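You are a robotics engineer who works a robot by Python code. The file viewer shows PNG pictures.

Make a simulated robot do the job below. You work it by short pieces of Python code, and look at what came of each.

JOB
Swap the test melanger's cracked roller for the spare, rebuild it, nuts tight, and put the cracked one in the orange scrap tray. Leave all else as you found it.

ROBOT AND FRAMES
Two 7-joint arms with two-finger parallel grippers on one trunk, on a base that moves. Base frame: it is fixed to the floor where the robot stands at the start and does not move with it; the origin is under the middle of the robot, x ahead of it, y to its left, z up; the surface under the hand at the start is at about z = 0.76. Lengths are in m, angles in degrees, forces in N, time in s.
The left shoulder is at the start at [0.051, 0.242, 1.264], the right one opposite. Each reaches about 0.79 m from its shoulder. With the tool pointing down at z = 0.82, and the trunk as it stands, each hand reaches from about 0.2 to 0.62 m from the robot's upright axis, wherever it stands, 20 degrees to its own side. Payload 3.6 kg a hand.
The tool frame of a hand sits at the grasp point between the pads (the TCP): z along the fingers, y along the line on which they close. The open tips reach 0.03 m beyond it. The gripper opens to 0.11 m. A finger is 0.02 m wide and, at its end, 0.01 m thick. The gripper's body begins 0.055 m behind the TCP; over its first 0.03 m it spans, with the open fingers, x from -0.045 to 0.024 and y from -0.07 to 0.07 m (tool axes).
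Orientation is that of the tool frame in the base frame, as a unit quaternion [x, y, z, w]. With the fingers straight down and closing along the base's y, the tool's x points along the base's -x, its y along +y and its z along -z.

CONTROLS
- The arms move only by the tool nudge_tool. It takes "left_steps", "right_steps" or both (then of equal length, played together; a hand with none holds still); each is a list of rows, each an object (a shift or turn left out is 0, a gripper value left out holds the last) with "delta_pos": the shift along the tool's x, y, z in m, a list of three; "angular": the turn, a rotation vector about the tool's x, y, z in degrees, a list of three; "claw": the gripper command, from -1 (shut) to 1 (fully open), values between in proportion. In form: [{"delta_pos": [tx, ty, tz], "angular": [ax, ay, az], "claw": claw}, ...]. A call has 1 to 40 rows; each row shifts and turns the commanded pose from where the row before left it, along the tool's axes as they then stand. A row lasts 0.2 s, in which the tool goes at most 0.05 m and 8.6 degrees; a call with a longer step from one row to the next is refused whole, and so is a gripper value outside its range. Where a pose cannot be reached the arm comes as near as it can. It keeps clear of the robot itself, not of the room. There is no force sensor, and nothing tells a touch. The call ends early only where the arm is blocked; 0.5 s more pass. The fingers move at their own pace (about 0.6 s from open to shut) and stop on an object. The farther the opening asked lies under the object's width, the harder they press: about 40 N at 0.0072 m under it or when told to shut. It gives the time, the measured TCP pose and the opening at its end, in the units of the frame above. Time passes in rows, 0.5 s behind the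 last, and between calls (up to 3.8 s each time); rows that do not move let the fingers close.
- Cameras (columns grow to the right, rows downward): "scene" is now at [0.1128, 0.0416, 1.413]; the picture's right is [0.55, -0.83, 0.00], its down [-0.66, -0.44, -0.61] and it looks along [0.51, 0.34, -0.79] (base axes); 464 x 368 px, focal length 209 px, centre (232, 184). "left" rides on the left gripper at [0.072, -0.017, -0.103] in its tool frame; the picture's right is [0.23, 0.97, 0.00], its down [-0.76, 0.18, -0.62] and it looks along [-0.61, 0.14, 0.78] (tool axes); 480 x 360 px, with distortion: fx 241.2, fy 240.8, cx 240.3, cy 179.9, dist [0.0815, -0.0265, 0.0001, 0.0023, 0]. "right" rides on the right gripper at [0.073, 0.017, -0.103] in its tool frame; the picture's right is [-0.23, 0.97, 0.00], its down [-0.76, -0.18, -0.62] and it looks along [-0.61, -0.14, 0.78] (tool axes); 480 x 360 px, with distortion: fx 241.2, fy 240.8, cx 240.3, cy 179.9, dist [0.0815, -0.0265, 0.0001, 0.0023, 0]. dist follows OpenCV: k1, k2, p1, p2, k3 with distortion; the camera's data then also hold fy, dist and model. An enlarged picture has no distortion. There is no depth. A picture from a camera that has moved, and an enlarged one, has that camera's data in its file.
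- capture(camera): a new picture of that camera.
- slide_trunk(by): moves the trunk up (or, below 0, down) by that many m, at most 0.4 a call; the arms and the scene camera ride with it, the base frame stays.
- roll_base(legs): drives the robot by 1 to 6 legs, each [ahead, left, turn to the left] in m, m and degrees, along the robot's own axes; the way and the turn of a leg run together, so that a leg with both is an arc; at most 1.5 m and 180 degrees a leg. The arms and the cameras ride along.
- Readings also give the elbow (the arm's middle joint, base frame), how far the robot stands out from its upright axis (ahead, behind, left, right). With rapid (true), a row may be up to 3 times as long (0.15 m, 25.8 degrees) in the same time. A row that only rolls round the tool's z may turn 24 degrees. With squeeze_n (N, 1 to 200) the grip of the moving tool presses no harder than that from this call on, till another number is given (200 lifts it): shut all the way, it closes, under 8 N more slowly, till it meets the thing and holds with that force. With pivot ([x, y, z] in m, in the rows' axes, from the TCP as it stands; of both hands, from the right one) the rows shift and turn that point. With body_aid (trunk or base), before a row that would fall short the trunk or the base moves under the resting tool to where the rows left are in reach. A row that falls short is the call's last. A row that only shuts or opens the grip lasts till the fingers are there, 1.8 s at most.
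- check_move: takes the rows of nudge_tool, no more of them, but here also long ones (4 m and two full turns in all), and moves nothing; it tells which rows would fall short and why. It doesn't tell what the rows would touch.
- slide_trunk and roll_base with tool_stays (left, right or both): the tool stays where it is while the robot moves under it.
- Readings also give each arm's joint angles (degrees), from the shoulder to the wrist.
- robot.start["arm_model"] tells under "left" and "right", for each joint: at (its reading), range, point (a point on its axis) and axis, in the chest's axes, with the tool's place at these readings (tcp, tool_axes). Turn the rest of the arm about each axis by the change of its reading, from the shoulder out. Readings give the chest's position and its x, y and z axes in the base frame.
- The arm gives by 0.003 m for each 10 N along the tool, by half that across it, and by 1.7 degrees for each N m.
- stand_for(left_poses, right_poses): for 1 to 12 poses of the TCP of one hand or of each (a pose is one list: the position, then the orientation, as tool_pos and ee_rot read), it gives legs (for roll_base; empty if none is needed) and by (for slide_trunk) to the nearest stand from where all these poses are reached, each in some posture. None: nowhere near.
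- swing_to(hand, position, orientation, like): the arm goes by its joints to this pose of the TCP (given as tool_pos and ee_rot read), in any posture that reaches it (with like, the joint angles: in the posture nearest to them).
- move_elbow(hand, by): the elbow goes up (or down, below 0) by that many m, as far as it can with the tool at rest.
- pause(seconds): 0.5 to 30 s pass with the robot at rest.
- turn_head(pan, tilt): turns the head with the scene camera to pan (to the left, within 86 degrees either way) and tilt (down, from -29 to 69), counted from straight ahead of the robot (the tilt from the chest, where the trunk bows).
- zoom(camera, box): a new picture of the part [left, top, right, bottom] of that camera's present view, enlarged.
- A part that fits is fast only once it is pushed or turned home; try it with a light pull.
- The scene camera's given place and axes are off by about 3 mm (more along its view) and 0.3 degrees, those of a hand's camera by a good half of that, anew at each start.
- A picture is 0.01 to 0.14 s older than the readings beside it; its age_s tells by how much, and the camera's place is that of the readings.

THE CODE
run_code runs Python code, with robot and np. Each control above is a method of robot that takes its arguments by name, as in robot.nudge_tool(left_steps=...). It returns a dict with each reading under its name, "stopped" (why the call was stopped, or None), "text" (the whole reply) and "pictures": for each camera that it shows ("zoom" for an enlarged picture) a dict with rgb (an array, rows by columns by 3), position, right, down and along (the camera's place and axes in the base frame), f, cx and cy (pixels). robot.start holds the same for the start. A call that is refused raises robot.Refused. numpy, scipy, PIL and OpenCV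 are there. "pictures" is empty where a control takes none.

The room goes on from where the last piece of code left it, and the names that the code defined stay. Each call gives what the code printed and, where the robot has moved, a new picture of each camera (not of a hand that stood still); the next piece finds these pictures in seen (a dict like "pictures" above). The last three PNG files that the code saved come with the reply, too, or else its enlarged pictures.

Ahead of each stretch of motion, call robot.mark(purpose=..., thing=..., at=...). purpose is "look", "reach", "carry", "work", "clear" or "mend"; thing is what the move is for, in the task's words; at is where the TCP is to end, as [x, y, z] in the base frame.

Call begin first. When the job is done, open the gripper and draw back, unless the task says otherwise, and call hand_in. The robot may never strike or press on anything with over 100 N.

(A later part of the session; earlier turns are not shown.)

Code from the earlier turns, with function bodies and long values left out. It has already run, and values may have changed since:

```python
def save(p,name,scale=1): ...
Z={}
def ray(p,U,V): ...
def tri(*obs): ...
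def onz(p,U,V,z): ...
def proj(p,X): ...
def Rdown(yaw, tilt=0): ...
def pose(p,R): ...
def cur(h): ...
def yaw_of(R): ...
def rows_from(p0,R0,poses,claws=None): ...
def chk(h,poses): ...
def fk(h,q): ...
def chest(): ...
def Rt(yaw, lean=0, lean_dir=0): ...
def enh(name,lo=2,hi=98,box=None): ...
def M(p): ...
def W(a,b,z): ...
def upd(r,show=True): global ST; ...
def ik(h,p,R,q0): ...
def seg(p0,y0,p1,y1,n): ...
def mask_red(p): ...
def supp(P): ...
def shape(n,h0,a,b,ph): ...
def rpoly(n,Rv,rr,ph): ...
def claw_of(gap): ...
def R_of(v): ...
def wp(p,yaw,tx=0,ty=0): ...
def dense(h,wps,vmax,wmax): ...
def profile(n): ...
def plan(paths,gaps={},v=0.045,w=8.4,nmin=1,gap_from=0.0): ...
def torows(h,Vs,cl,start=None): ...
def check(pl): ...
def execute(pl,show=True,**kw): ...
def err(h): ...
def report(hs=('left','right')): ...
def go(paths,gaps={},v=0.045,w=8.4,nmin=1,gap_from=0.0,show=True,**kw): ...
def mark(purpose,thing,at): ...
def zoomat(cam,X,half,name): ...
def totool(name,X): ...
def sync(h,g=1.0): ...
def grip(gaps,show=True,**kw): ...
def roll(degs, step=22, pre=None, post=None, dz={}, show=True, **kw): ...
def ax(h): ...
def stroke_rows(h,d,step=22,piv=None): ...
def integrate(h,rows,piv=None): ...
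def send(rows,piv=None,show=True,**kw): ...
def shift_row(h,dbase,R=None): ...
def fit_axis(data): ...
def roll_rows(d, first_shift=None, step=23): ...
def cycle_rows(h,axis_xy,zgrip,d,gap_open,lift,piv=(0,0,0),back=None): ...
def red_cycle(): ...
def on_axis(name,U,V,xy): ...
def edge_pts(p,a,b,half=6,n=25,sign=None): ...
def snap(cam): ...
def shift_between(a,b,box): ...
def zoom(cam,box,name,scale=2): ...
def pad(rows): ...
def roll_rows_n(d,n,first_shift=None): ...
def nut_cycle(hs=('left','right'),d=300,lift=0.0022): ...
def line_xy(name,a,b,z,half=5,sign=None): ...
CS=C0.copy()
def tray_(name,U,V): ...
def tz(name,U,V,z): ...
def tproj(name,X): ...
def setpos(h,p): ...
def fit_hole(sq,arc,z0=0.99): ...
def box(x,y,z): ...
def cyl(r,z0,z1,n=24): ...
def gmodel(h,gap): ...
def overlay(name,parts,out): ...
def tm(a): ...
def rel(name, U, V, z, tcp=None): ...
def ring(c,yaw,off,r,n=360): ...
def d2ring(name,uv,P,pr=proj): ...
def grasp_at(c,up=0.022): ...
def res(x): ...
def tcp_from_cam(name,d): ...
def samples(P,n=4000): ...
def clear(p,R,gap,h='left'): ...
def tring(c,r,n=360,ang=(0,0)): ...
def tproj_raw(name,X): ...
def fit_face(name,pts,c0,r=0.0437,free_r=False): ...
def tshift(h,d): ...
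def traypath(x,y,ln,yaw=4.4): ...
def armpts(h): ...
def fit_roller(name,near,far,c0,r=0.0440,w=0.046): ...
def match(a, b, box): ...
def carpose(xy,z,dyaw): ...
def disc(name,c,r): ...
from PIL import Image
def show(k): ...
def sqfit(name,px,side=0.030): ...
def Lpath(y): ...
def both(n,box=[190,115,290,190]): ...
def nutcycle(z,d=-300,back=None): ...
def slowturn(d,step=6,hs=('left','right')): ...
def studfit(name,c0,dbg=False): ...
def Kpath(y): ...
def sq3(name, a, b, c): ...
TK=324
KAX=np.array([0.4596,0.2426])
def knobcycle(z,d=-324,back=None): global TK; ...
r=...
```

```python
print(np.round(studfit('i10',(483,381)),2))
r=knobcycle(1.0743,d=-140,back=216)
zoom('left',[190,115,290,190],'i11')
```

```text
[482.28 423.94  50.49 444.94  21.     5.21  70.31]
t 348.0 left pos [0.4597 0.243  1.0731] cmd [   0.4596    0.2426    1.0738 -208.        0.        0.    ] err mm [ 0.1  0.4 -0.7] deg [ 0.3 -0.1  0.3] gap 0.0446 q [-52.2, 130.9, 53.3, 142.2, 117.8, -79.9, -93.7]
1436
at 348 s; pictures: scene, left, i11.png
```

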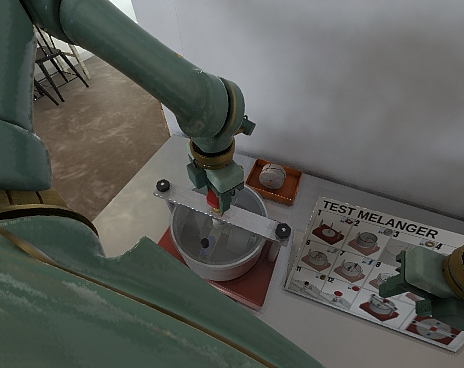

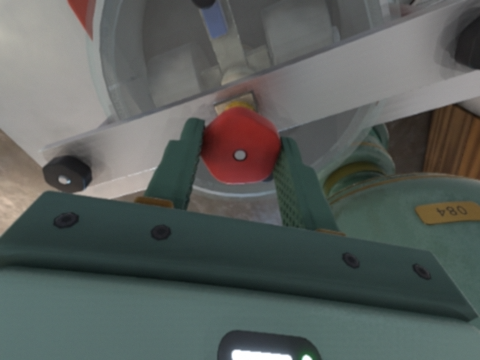

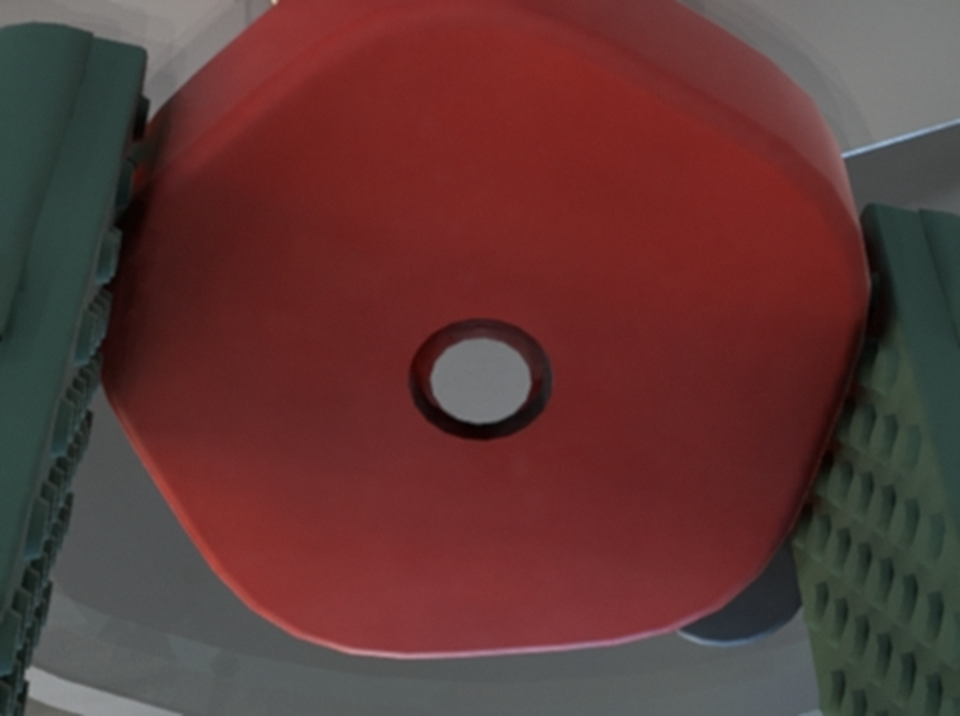

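```python
print(np.round(studfit('i11',(481,380)),2))
def kslow(d,step=5):
    global TK
    n=int(np.ceil(abs(d)/step));send({'left':[{'angular':[0,0,float(-d/n)]} for i in range(n)]});TK-=d;print(TK)
kslow(-30)
zoom('left',[190,115,290,190],'i12');print(np.round(studfit('i12',(481,380)),2))
```

```text
[480.02 422.68  50.01 439.08  16.4    6.34  64.98]
t 349.6 left pos [0.4597 0.2431 1.073 ] cmd [   0.4596    0.2426    1.0738 -238.        0.        0.    ] err mm [ 0.1  0.5 -0.8] deg [ 0.1 -0.2  0.8] gap 0.0446 q [-49.7, 131.4, 51.2, 142.5, 117.9, -78.0, -124.5]
1466
[480.11 423.56  49.82 439.06  15.5    5.23  72.41]
at 350 s; pictures: scene, left, i12.png
```

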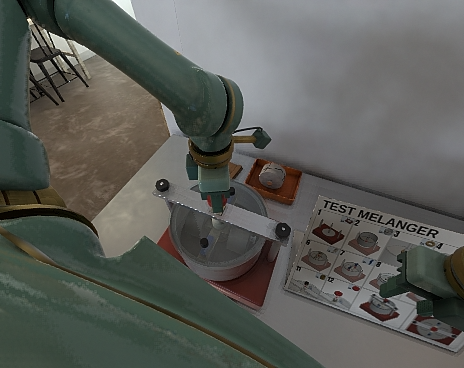

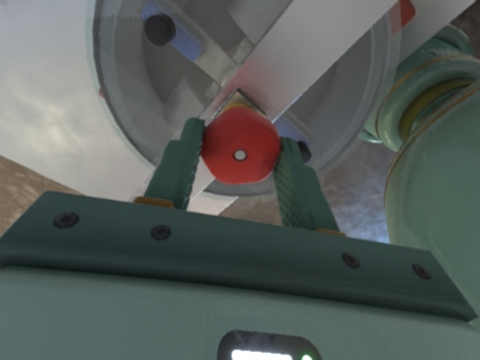

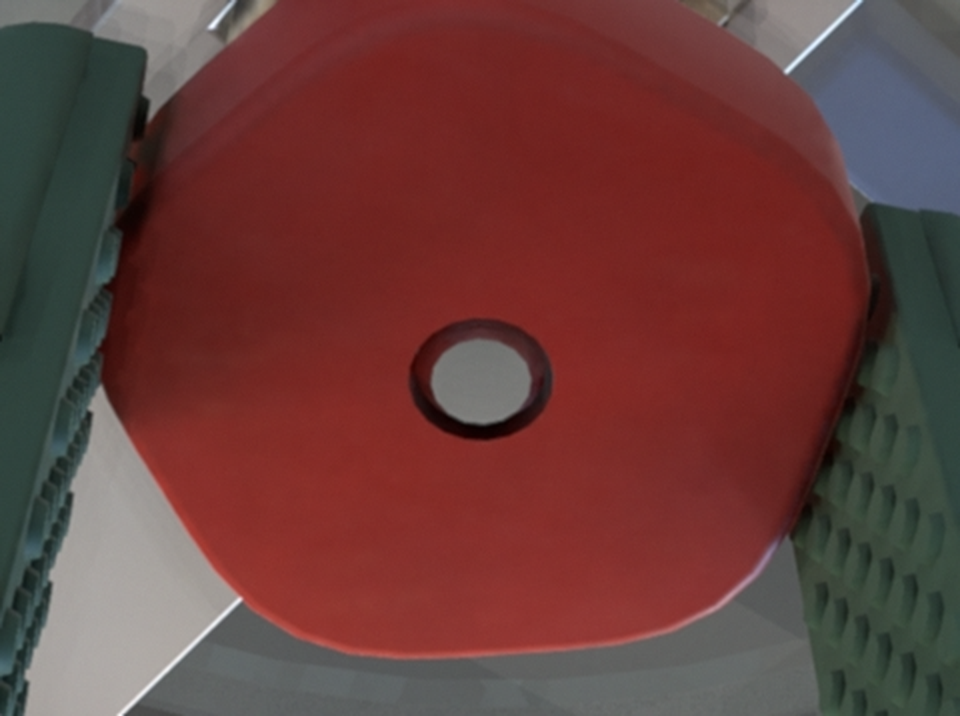

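```python
kslow(-15,3.75)
zoom('left',[190,115,290,190],'i13');print(np.round(studfit('i13',(481,380)),2))
```

```text
t 350.6 left pos [0.4597 0.2432 1.0729] cmd [   0.4596    0.2426    1.0738 -253.        0.        0.    ] err mm [ 0.1  0.6 -0.9] deg [ 0.  -0.2  1.6] gap 0.0446 q [-50.9, 130.6, 52.6, 142.6, 117.9, -79.2, -138.0]
1481
[480.27 423.65  50.15 439.15  15.5    5.39  65.61]
at 351 s; pictures: scene, left, i13.png
```

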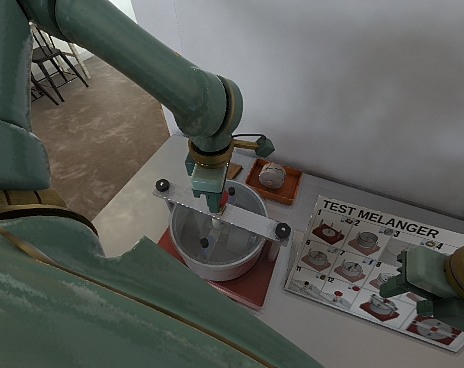

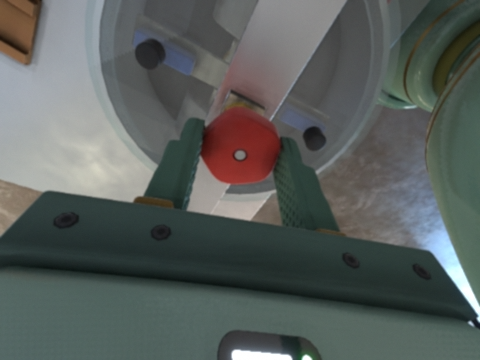

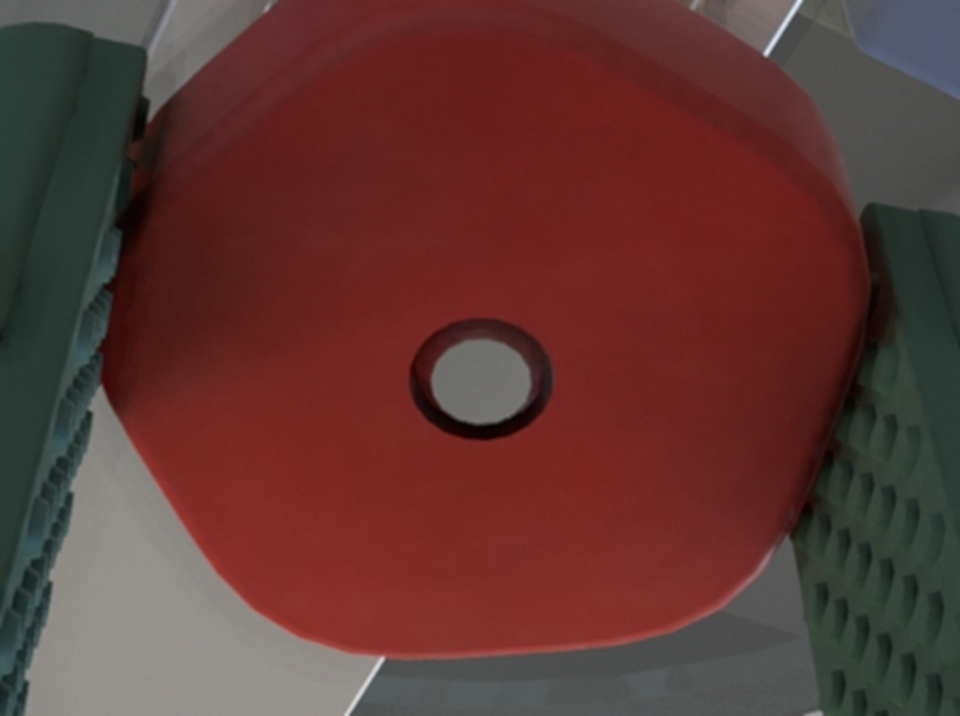

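```python
pl_=[wp((0.4596,0.2426,1.118),-253),wp((0.47,0.30,1.125),-245),wp((0.468,0.45,1.11),-215),wp((0.43,0.56,1.08),-190)]
t=check(plan({'left':pl_}));print(t)
assert 'short' not in t
mark('clear','red knob',[0.43,0.56,1.08])
grip({'left':0.065})
zoom('left',[190,115,290,190],'i14')
go({'left':pl_},v=0.045)
zoomat('scene',[*CS,1.0],75,'sz1')
zoomat('scene',[*CS,1.02],24,'sz2')
```

```text
every row is in reach
t 351.2 left pos [0.458  0.2446 1.0714] cmd [   0.4596    0.2426    1.0738 -253.        0.        0.    ] err mm [-1.6  2.  -2.4] deg [ 0.  -0.2  0.1] gap 0.0647 q [-51.1, 130.4, 52.7, 142.6, 117.9, -79.5, -139.6]
t 353.9 left pos [0.4293 0.56   1.0779] cmd [   0.43    0.56    1.08 -190.      0.      0.  ] err mm [-0.7  0.  -2.1] deg [ 0.   0.1 -0.2] gap 0.0647 q [-44.4, 61.3, 65.7, 125.4, 138.2, -143.1, -118.6]
at 354 s; pictures: scene, left, i14.png, sz1.png, sz2.png
```

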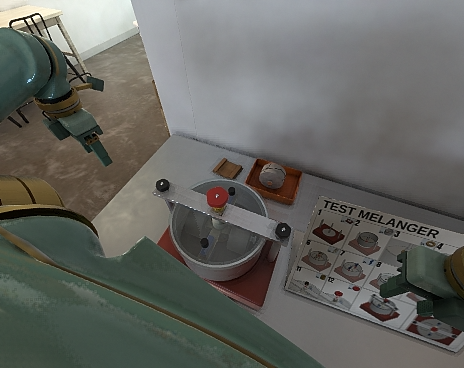

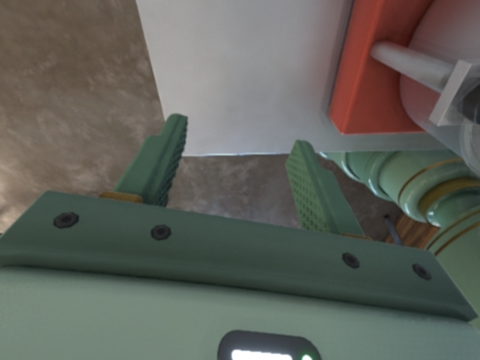

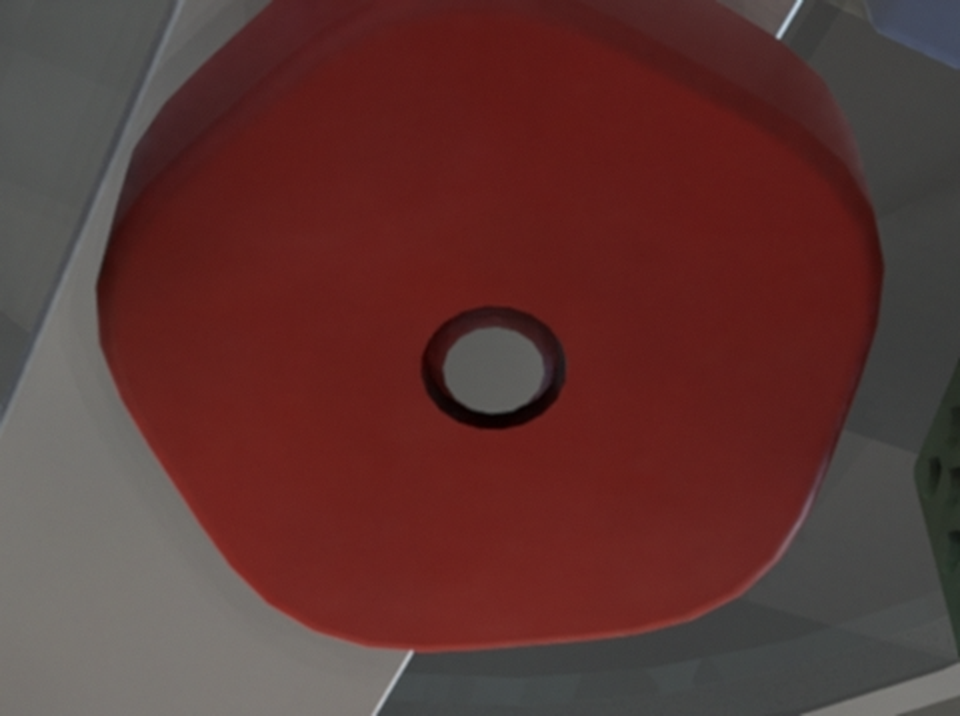

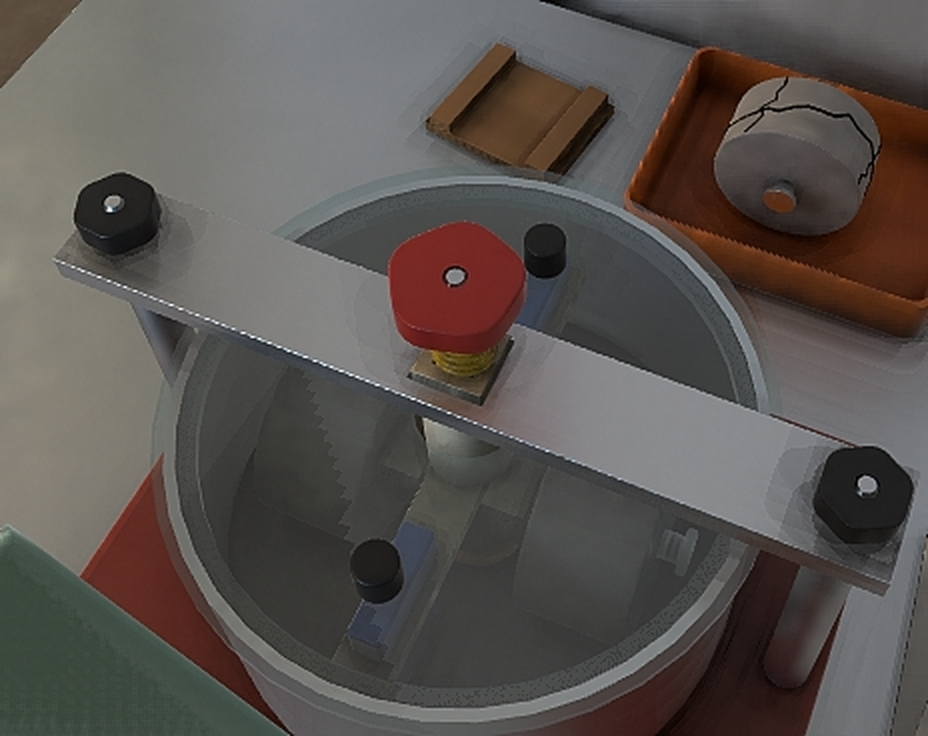

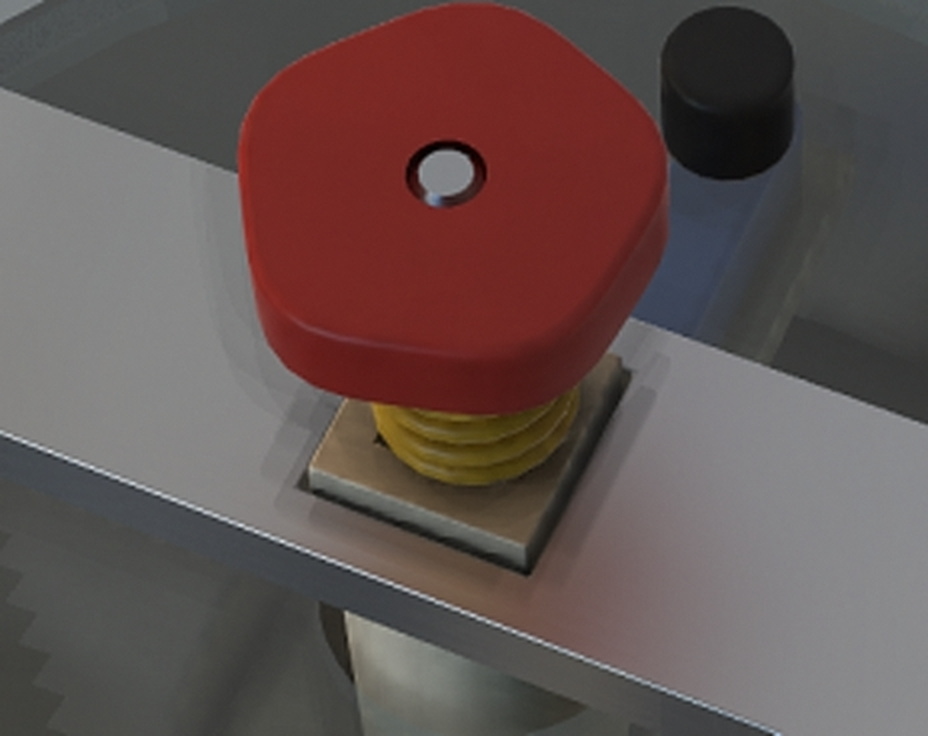

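```python
zoom('scene',[90,120,350,326],'sz3')
zoomat('scene',[*CS,0.90],48,'sz4')
p=Z['sz4']['rgb'].astype(float);Image.fromarray((255*np.clip(p/170,0,1)**0.9).astype(np.uint8)).resize((928,736),Image.LANCZOS).save('sz4.png')
Image.fromarray(robot.start['pictures']['scene']['rgb']).resize((928,736),Image.LANCZOS).save('start.png')
report()
```

```text
t 353.9 left pos [0.4293 0.56   1.0779] cmd [   0.43    0.56    1.08 -190.      0.      0.  ] err mm [-0.7  0.  -2.1] deg [ 0.   0.1 -0.2] gap 0.0647 q [-44.4, 61.3, 65.7, 125.4, 138.2, -143.1, -118.6]
t 353.9 right pos [ 0.4379 -0.1188  1.0516] cmd [   0.44   -0.12    1.05 -180.      0.      0.  ] err mm [-2.1  1.2  1.6] deg [ 0.2  0.1 -0.1] gap 0.0444 q [101.1, 46.6, -101.4, 136.8, -122.1, 98.3, 54.1]
at 354 s; pictures: sz3.png, sz4.png, start.png
```

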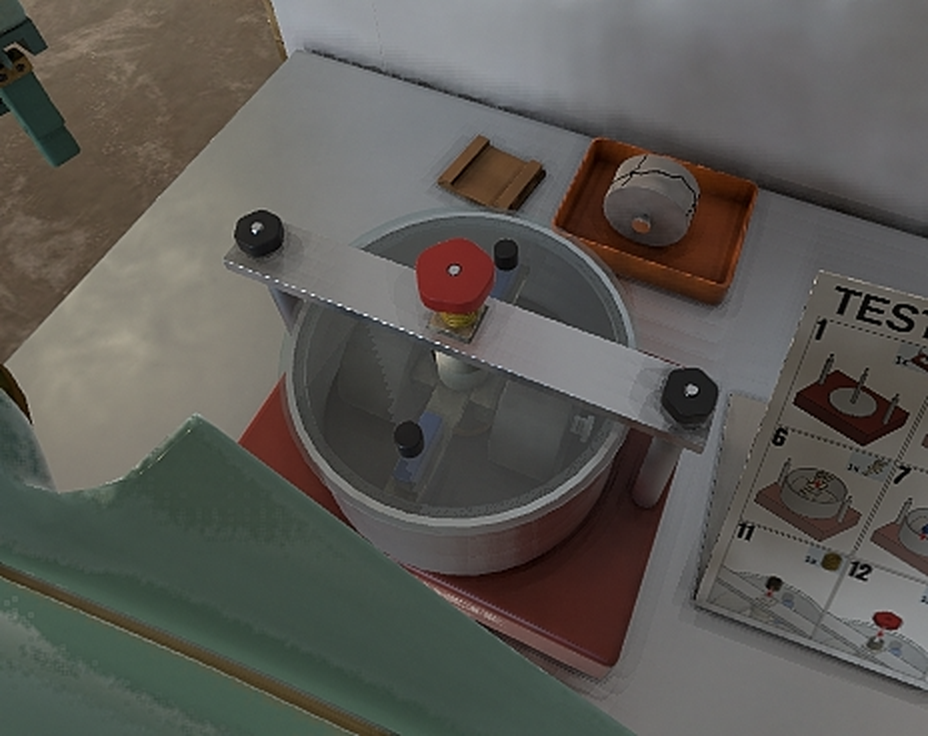

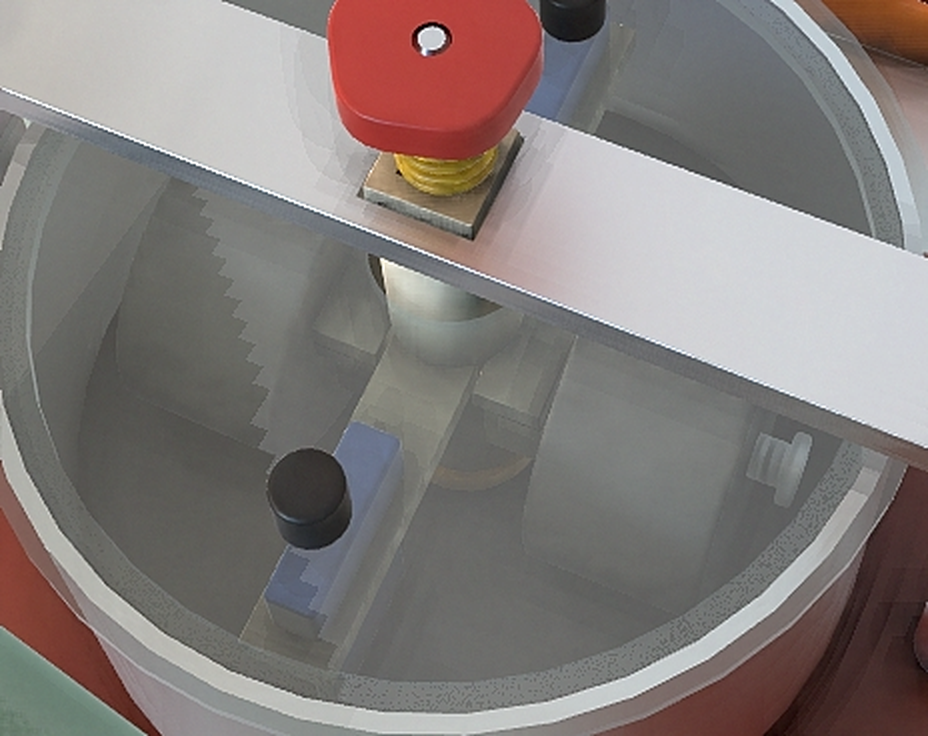

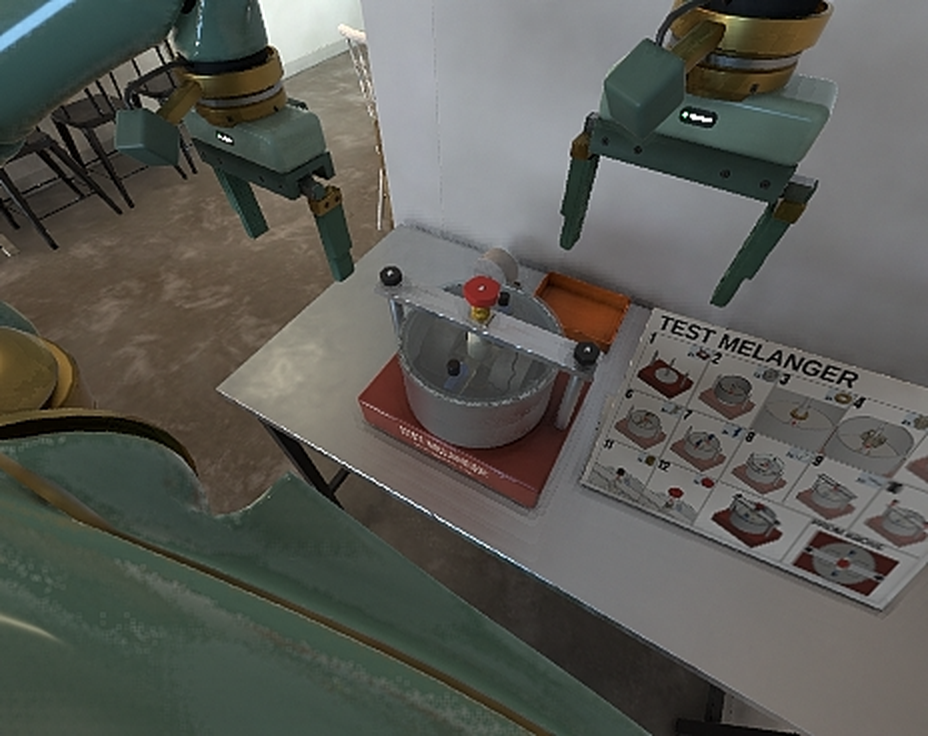

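Request:
hand_in()

```text
Handed in.
```

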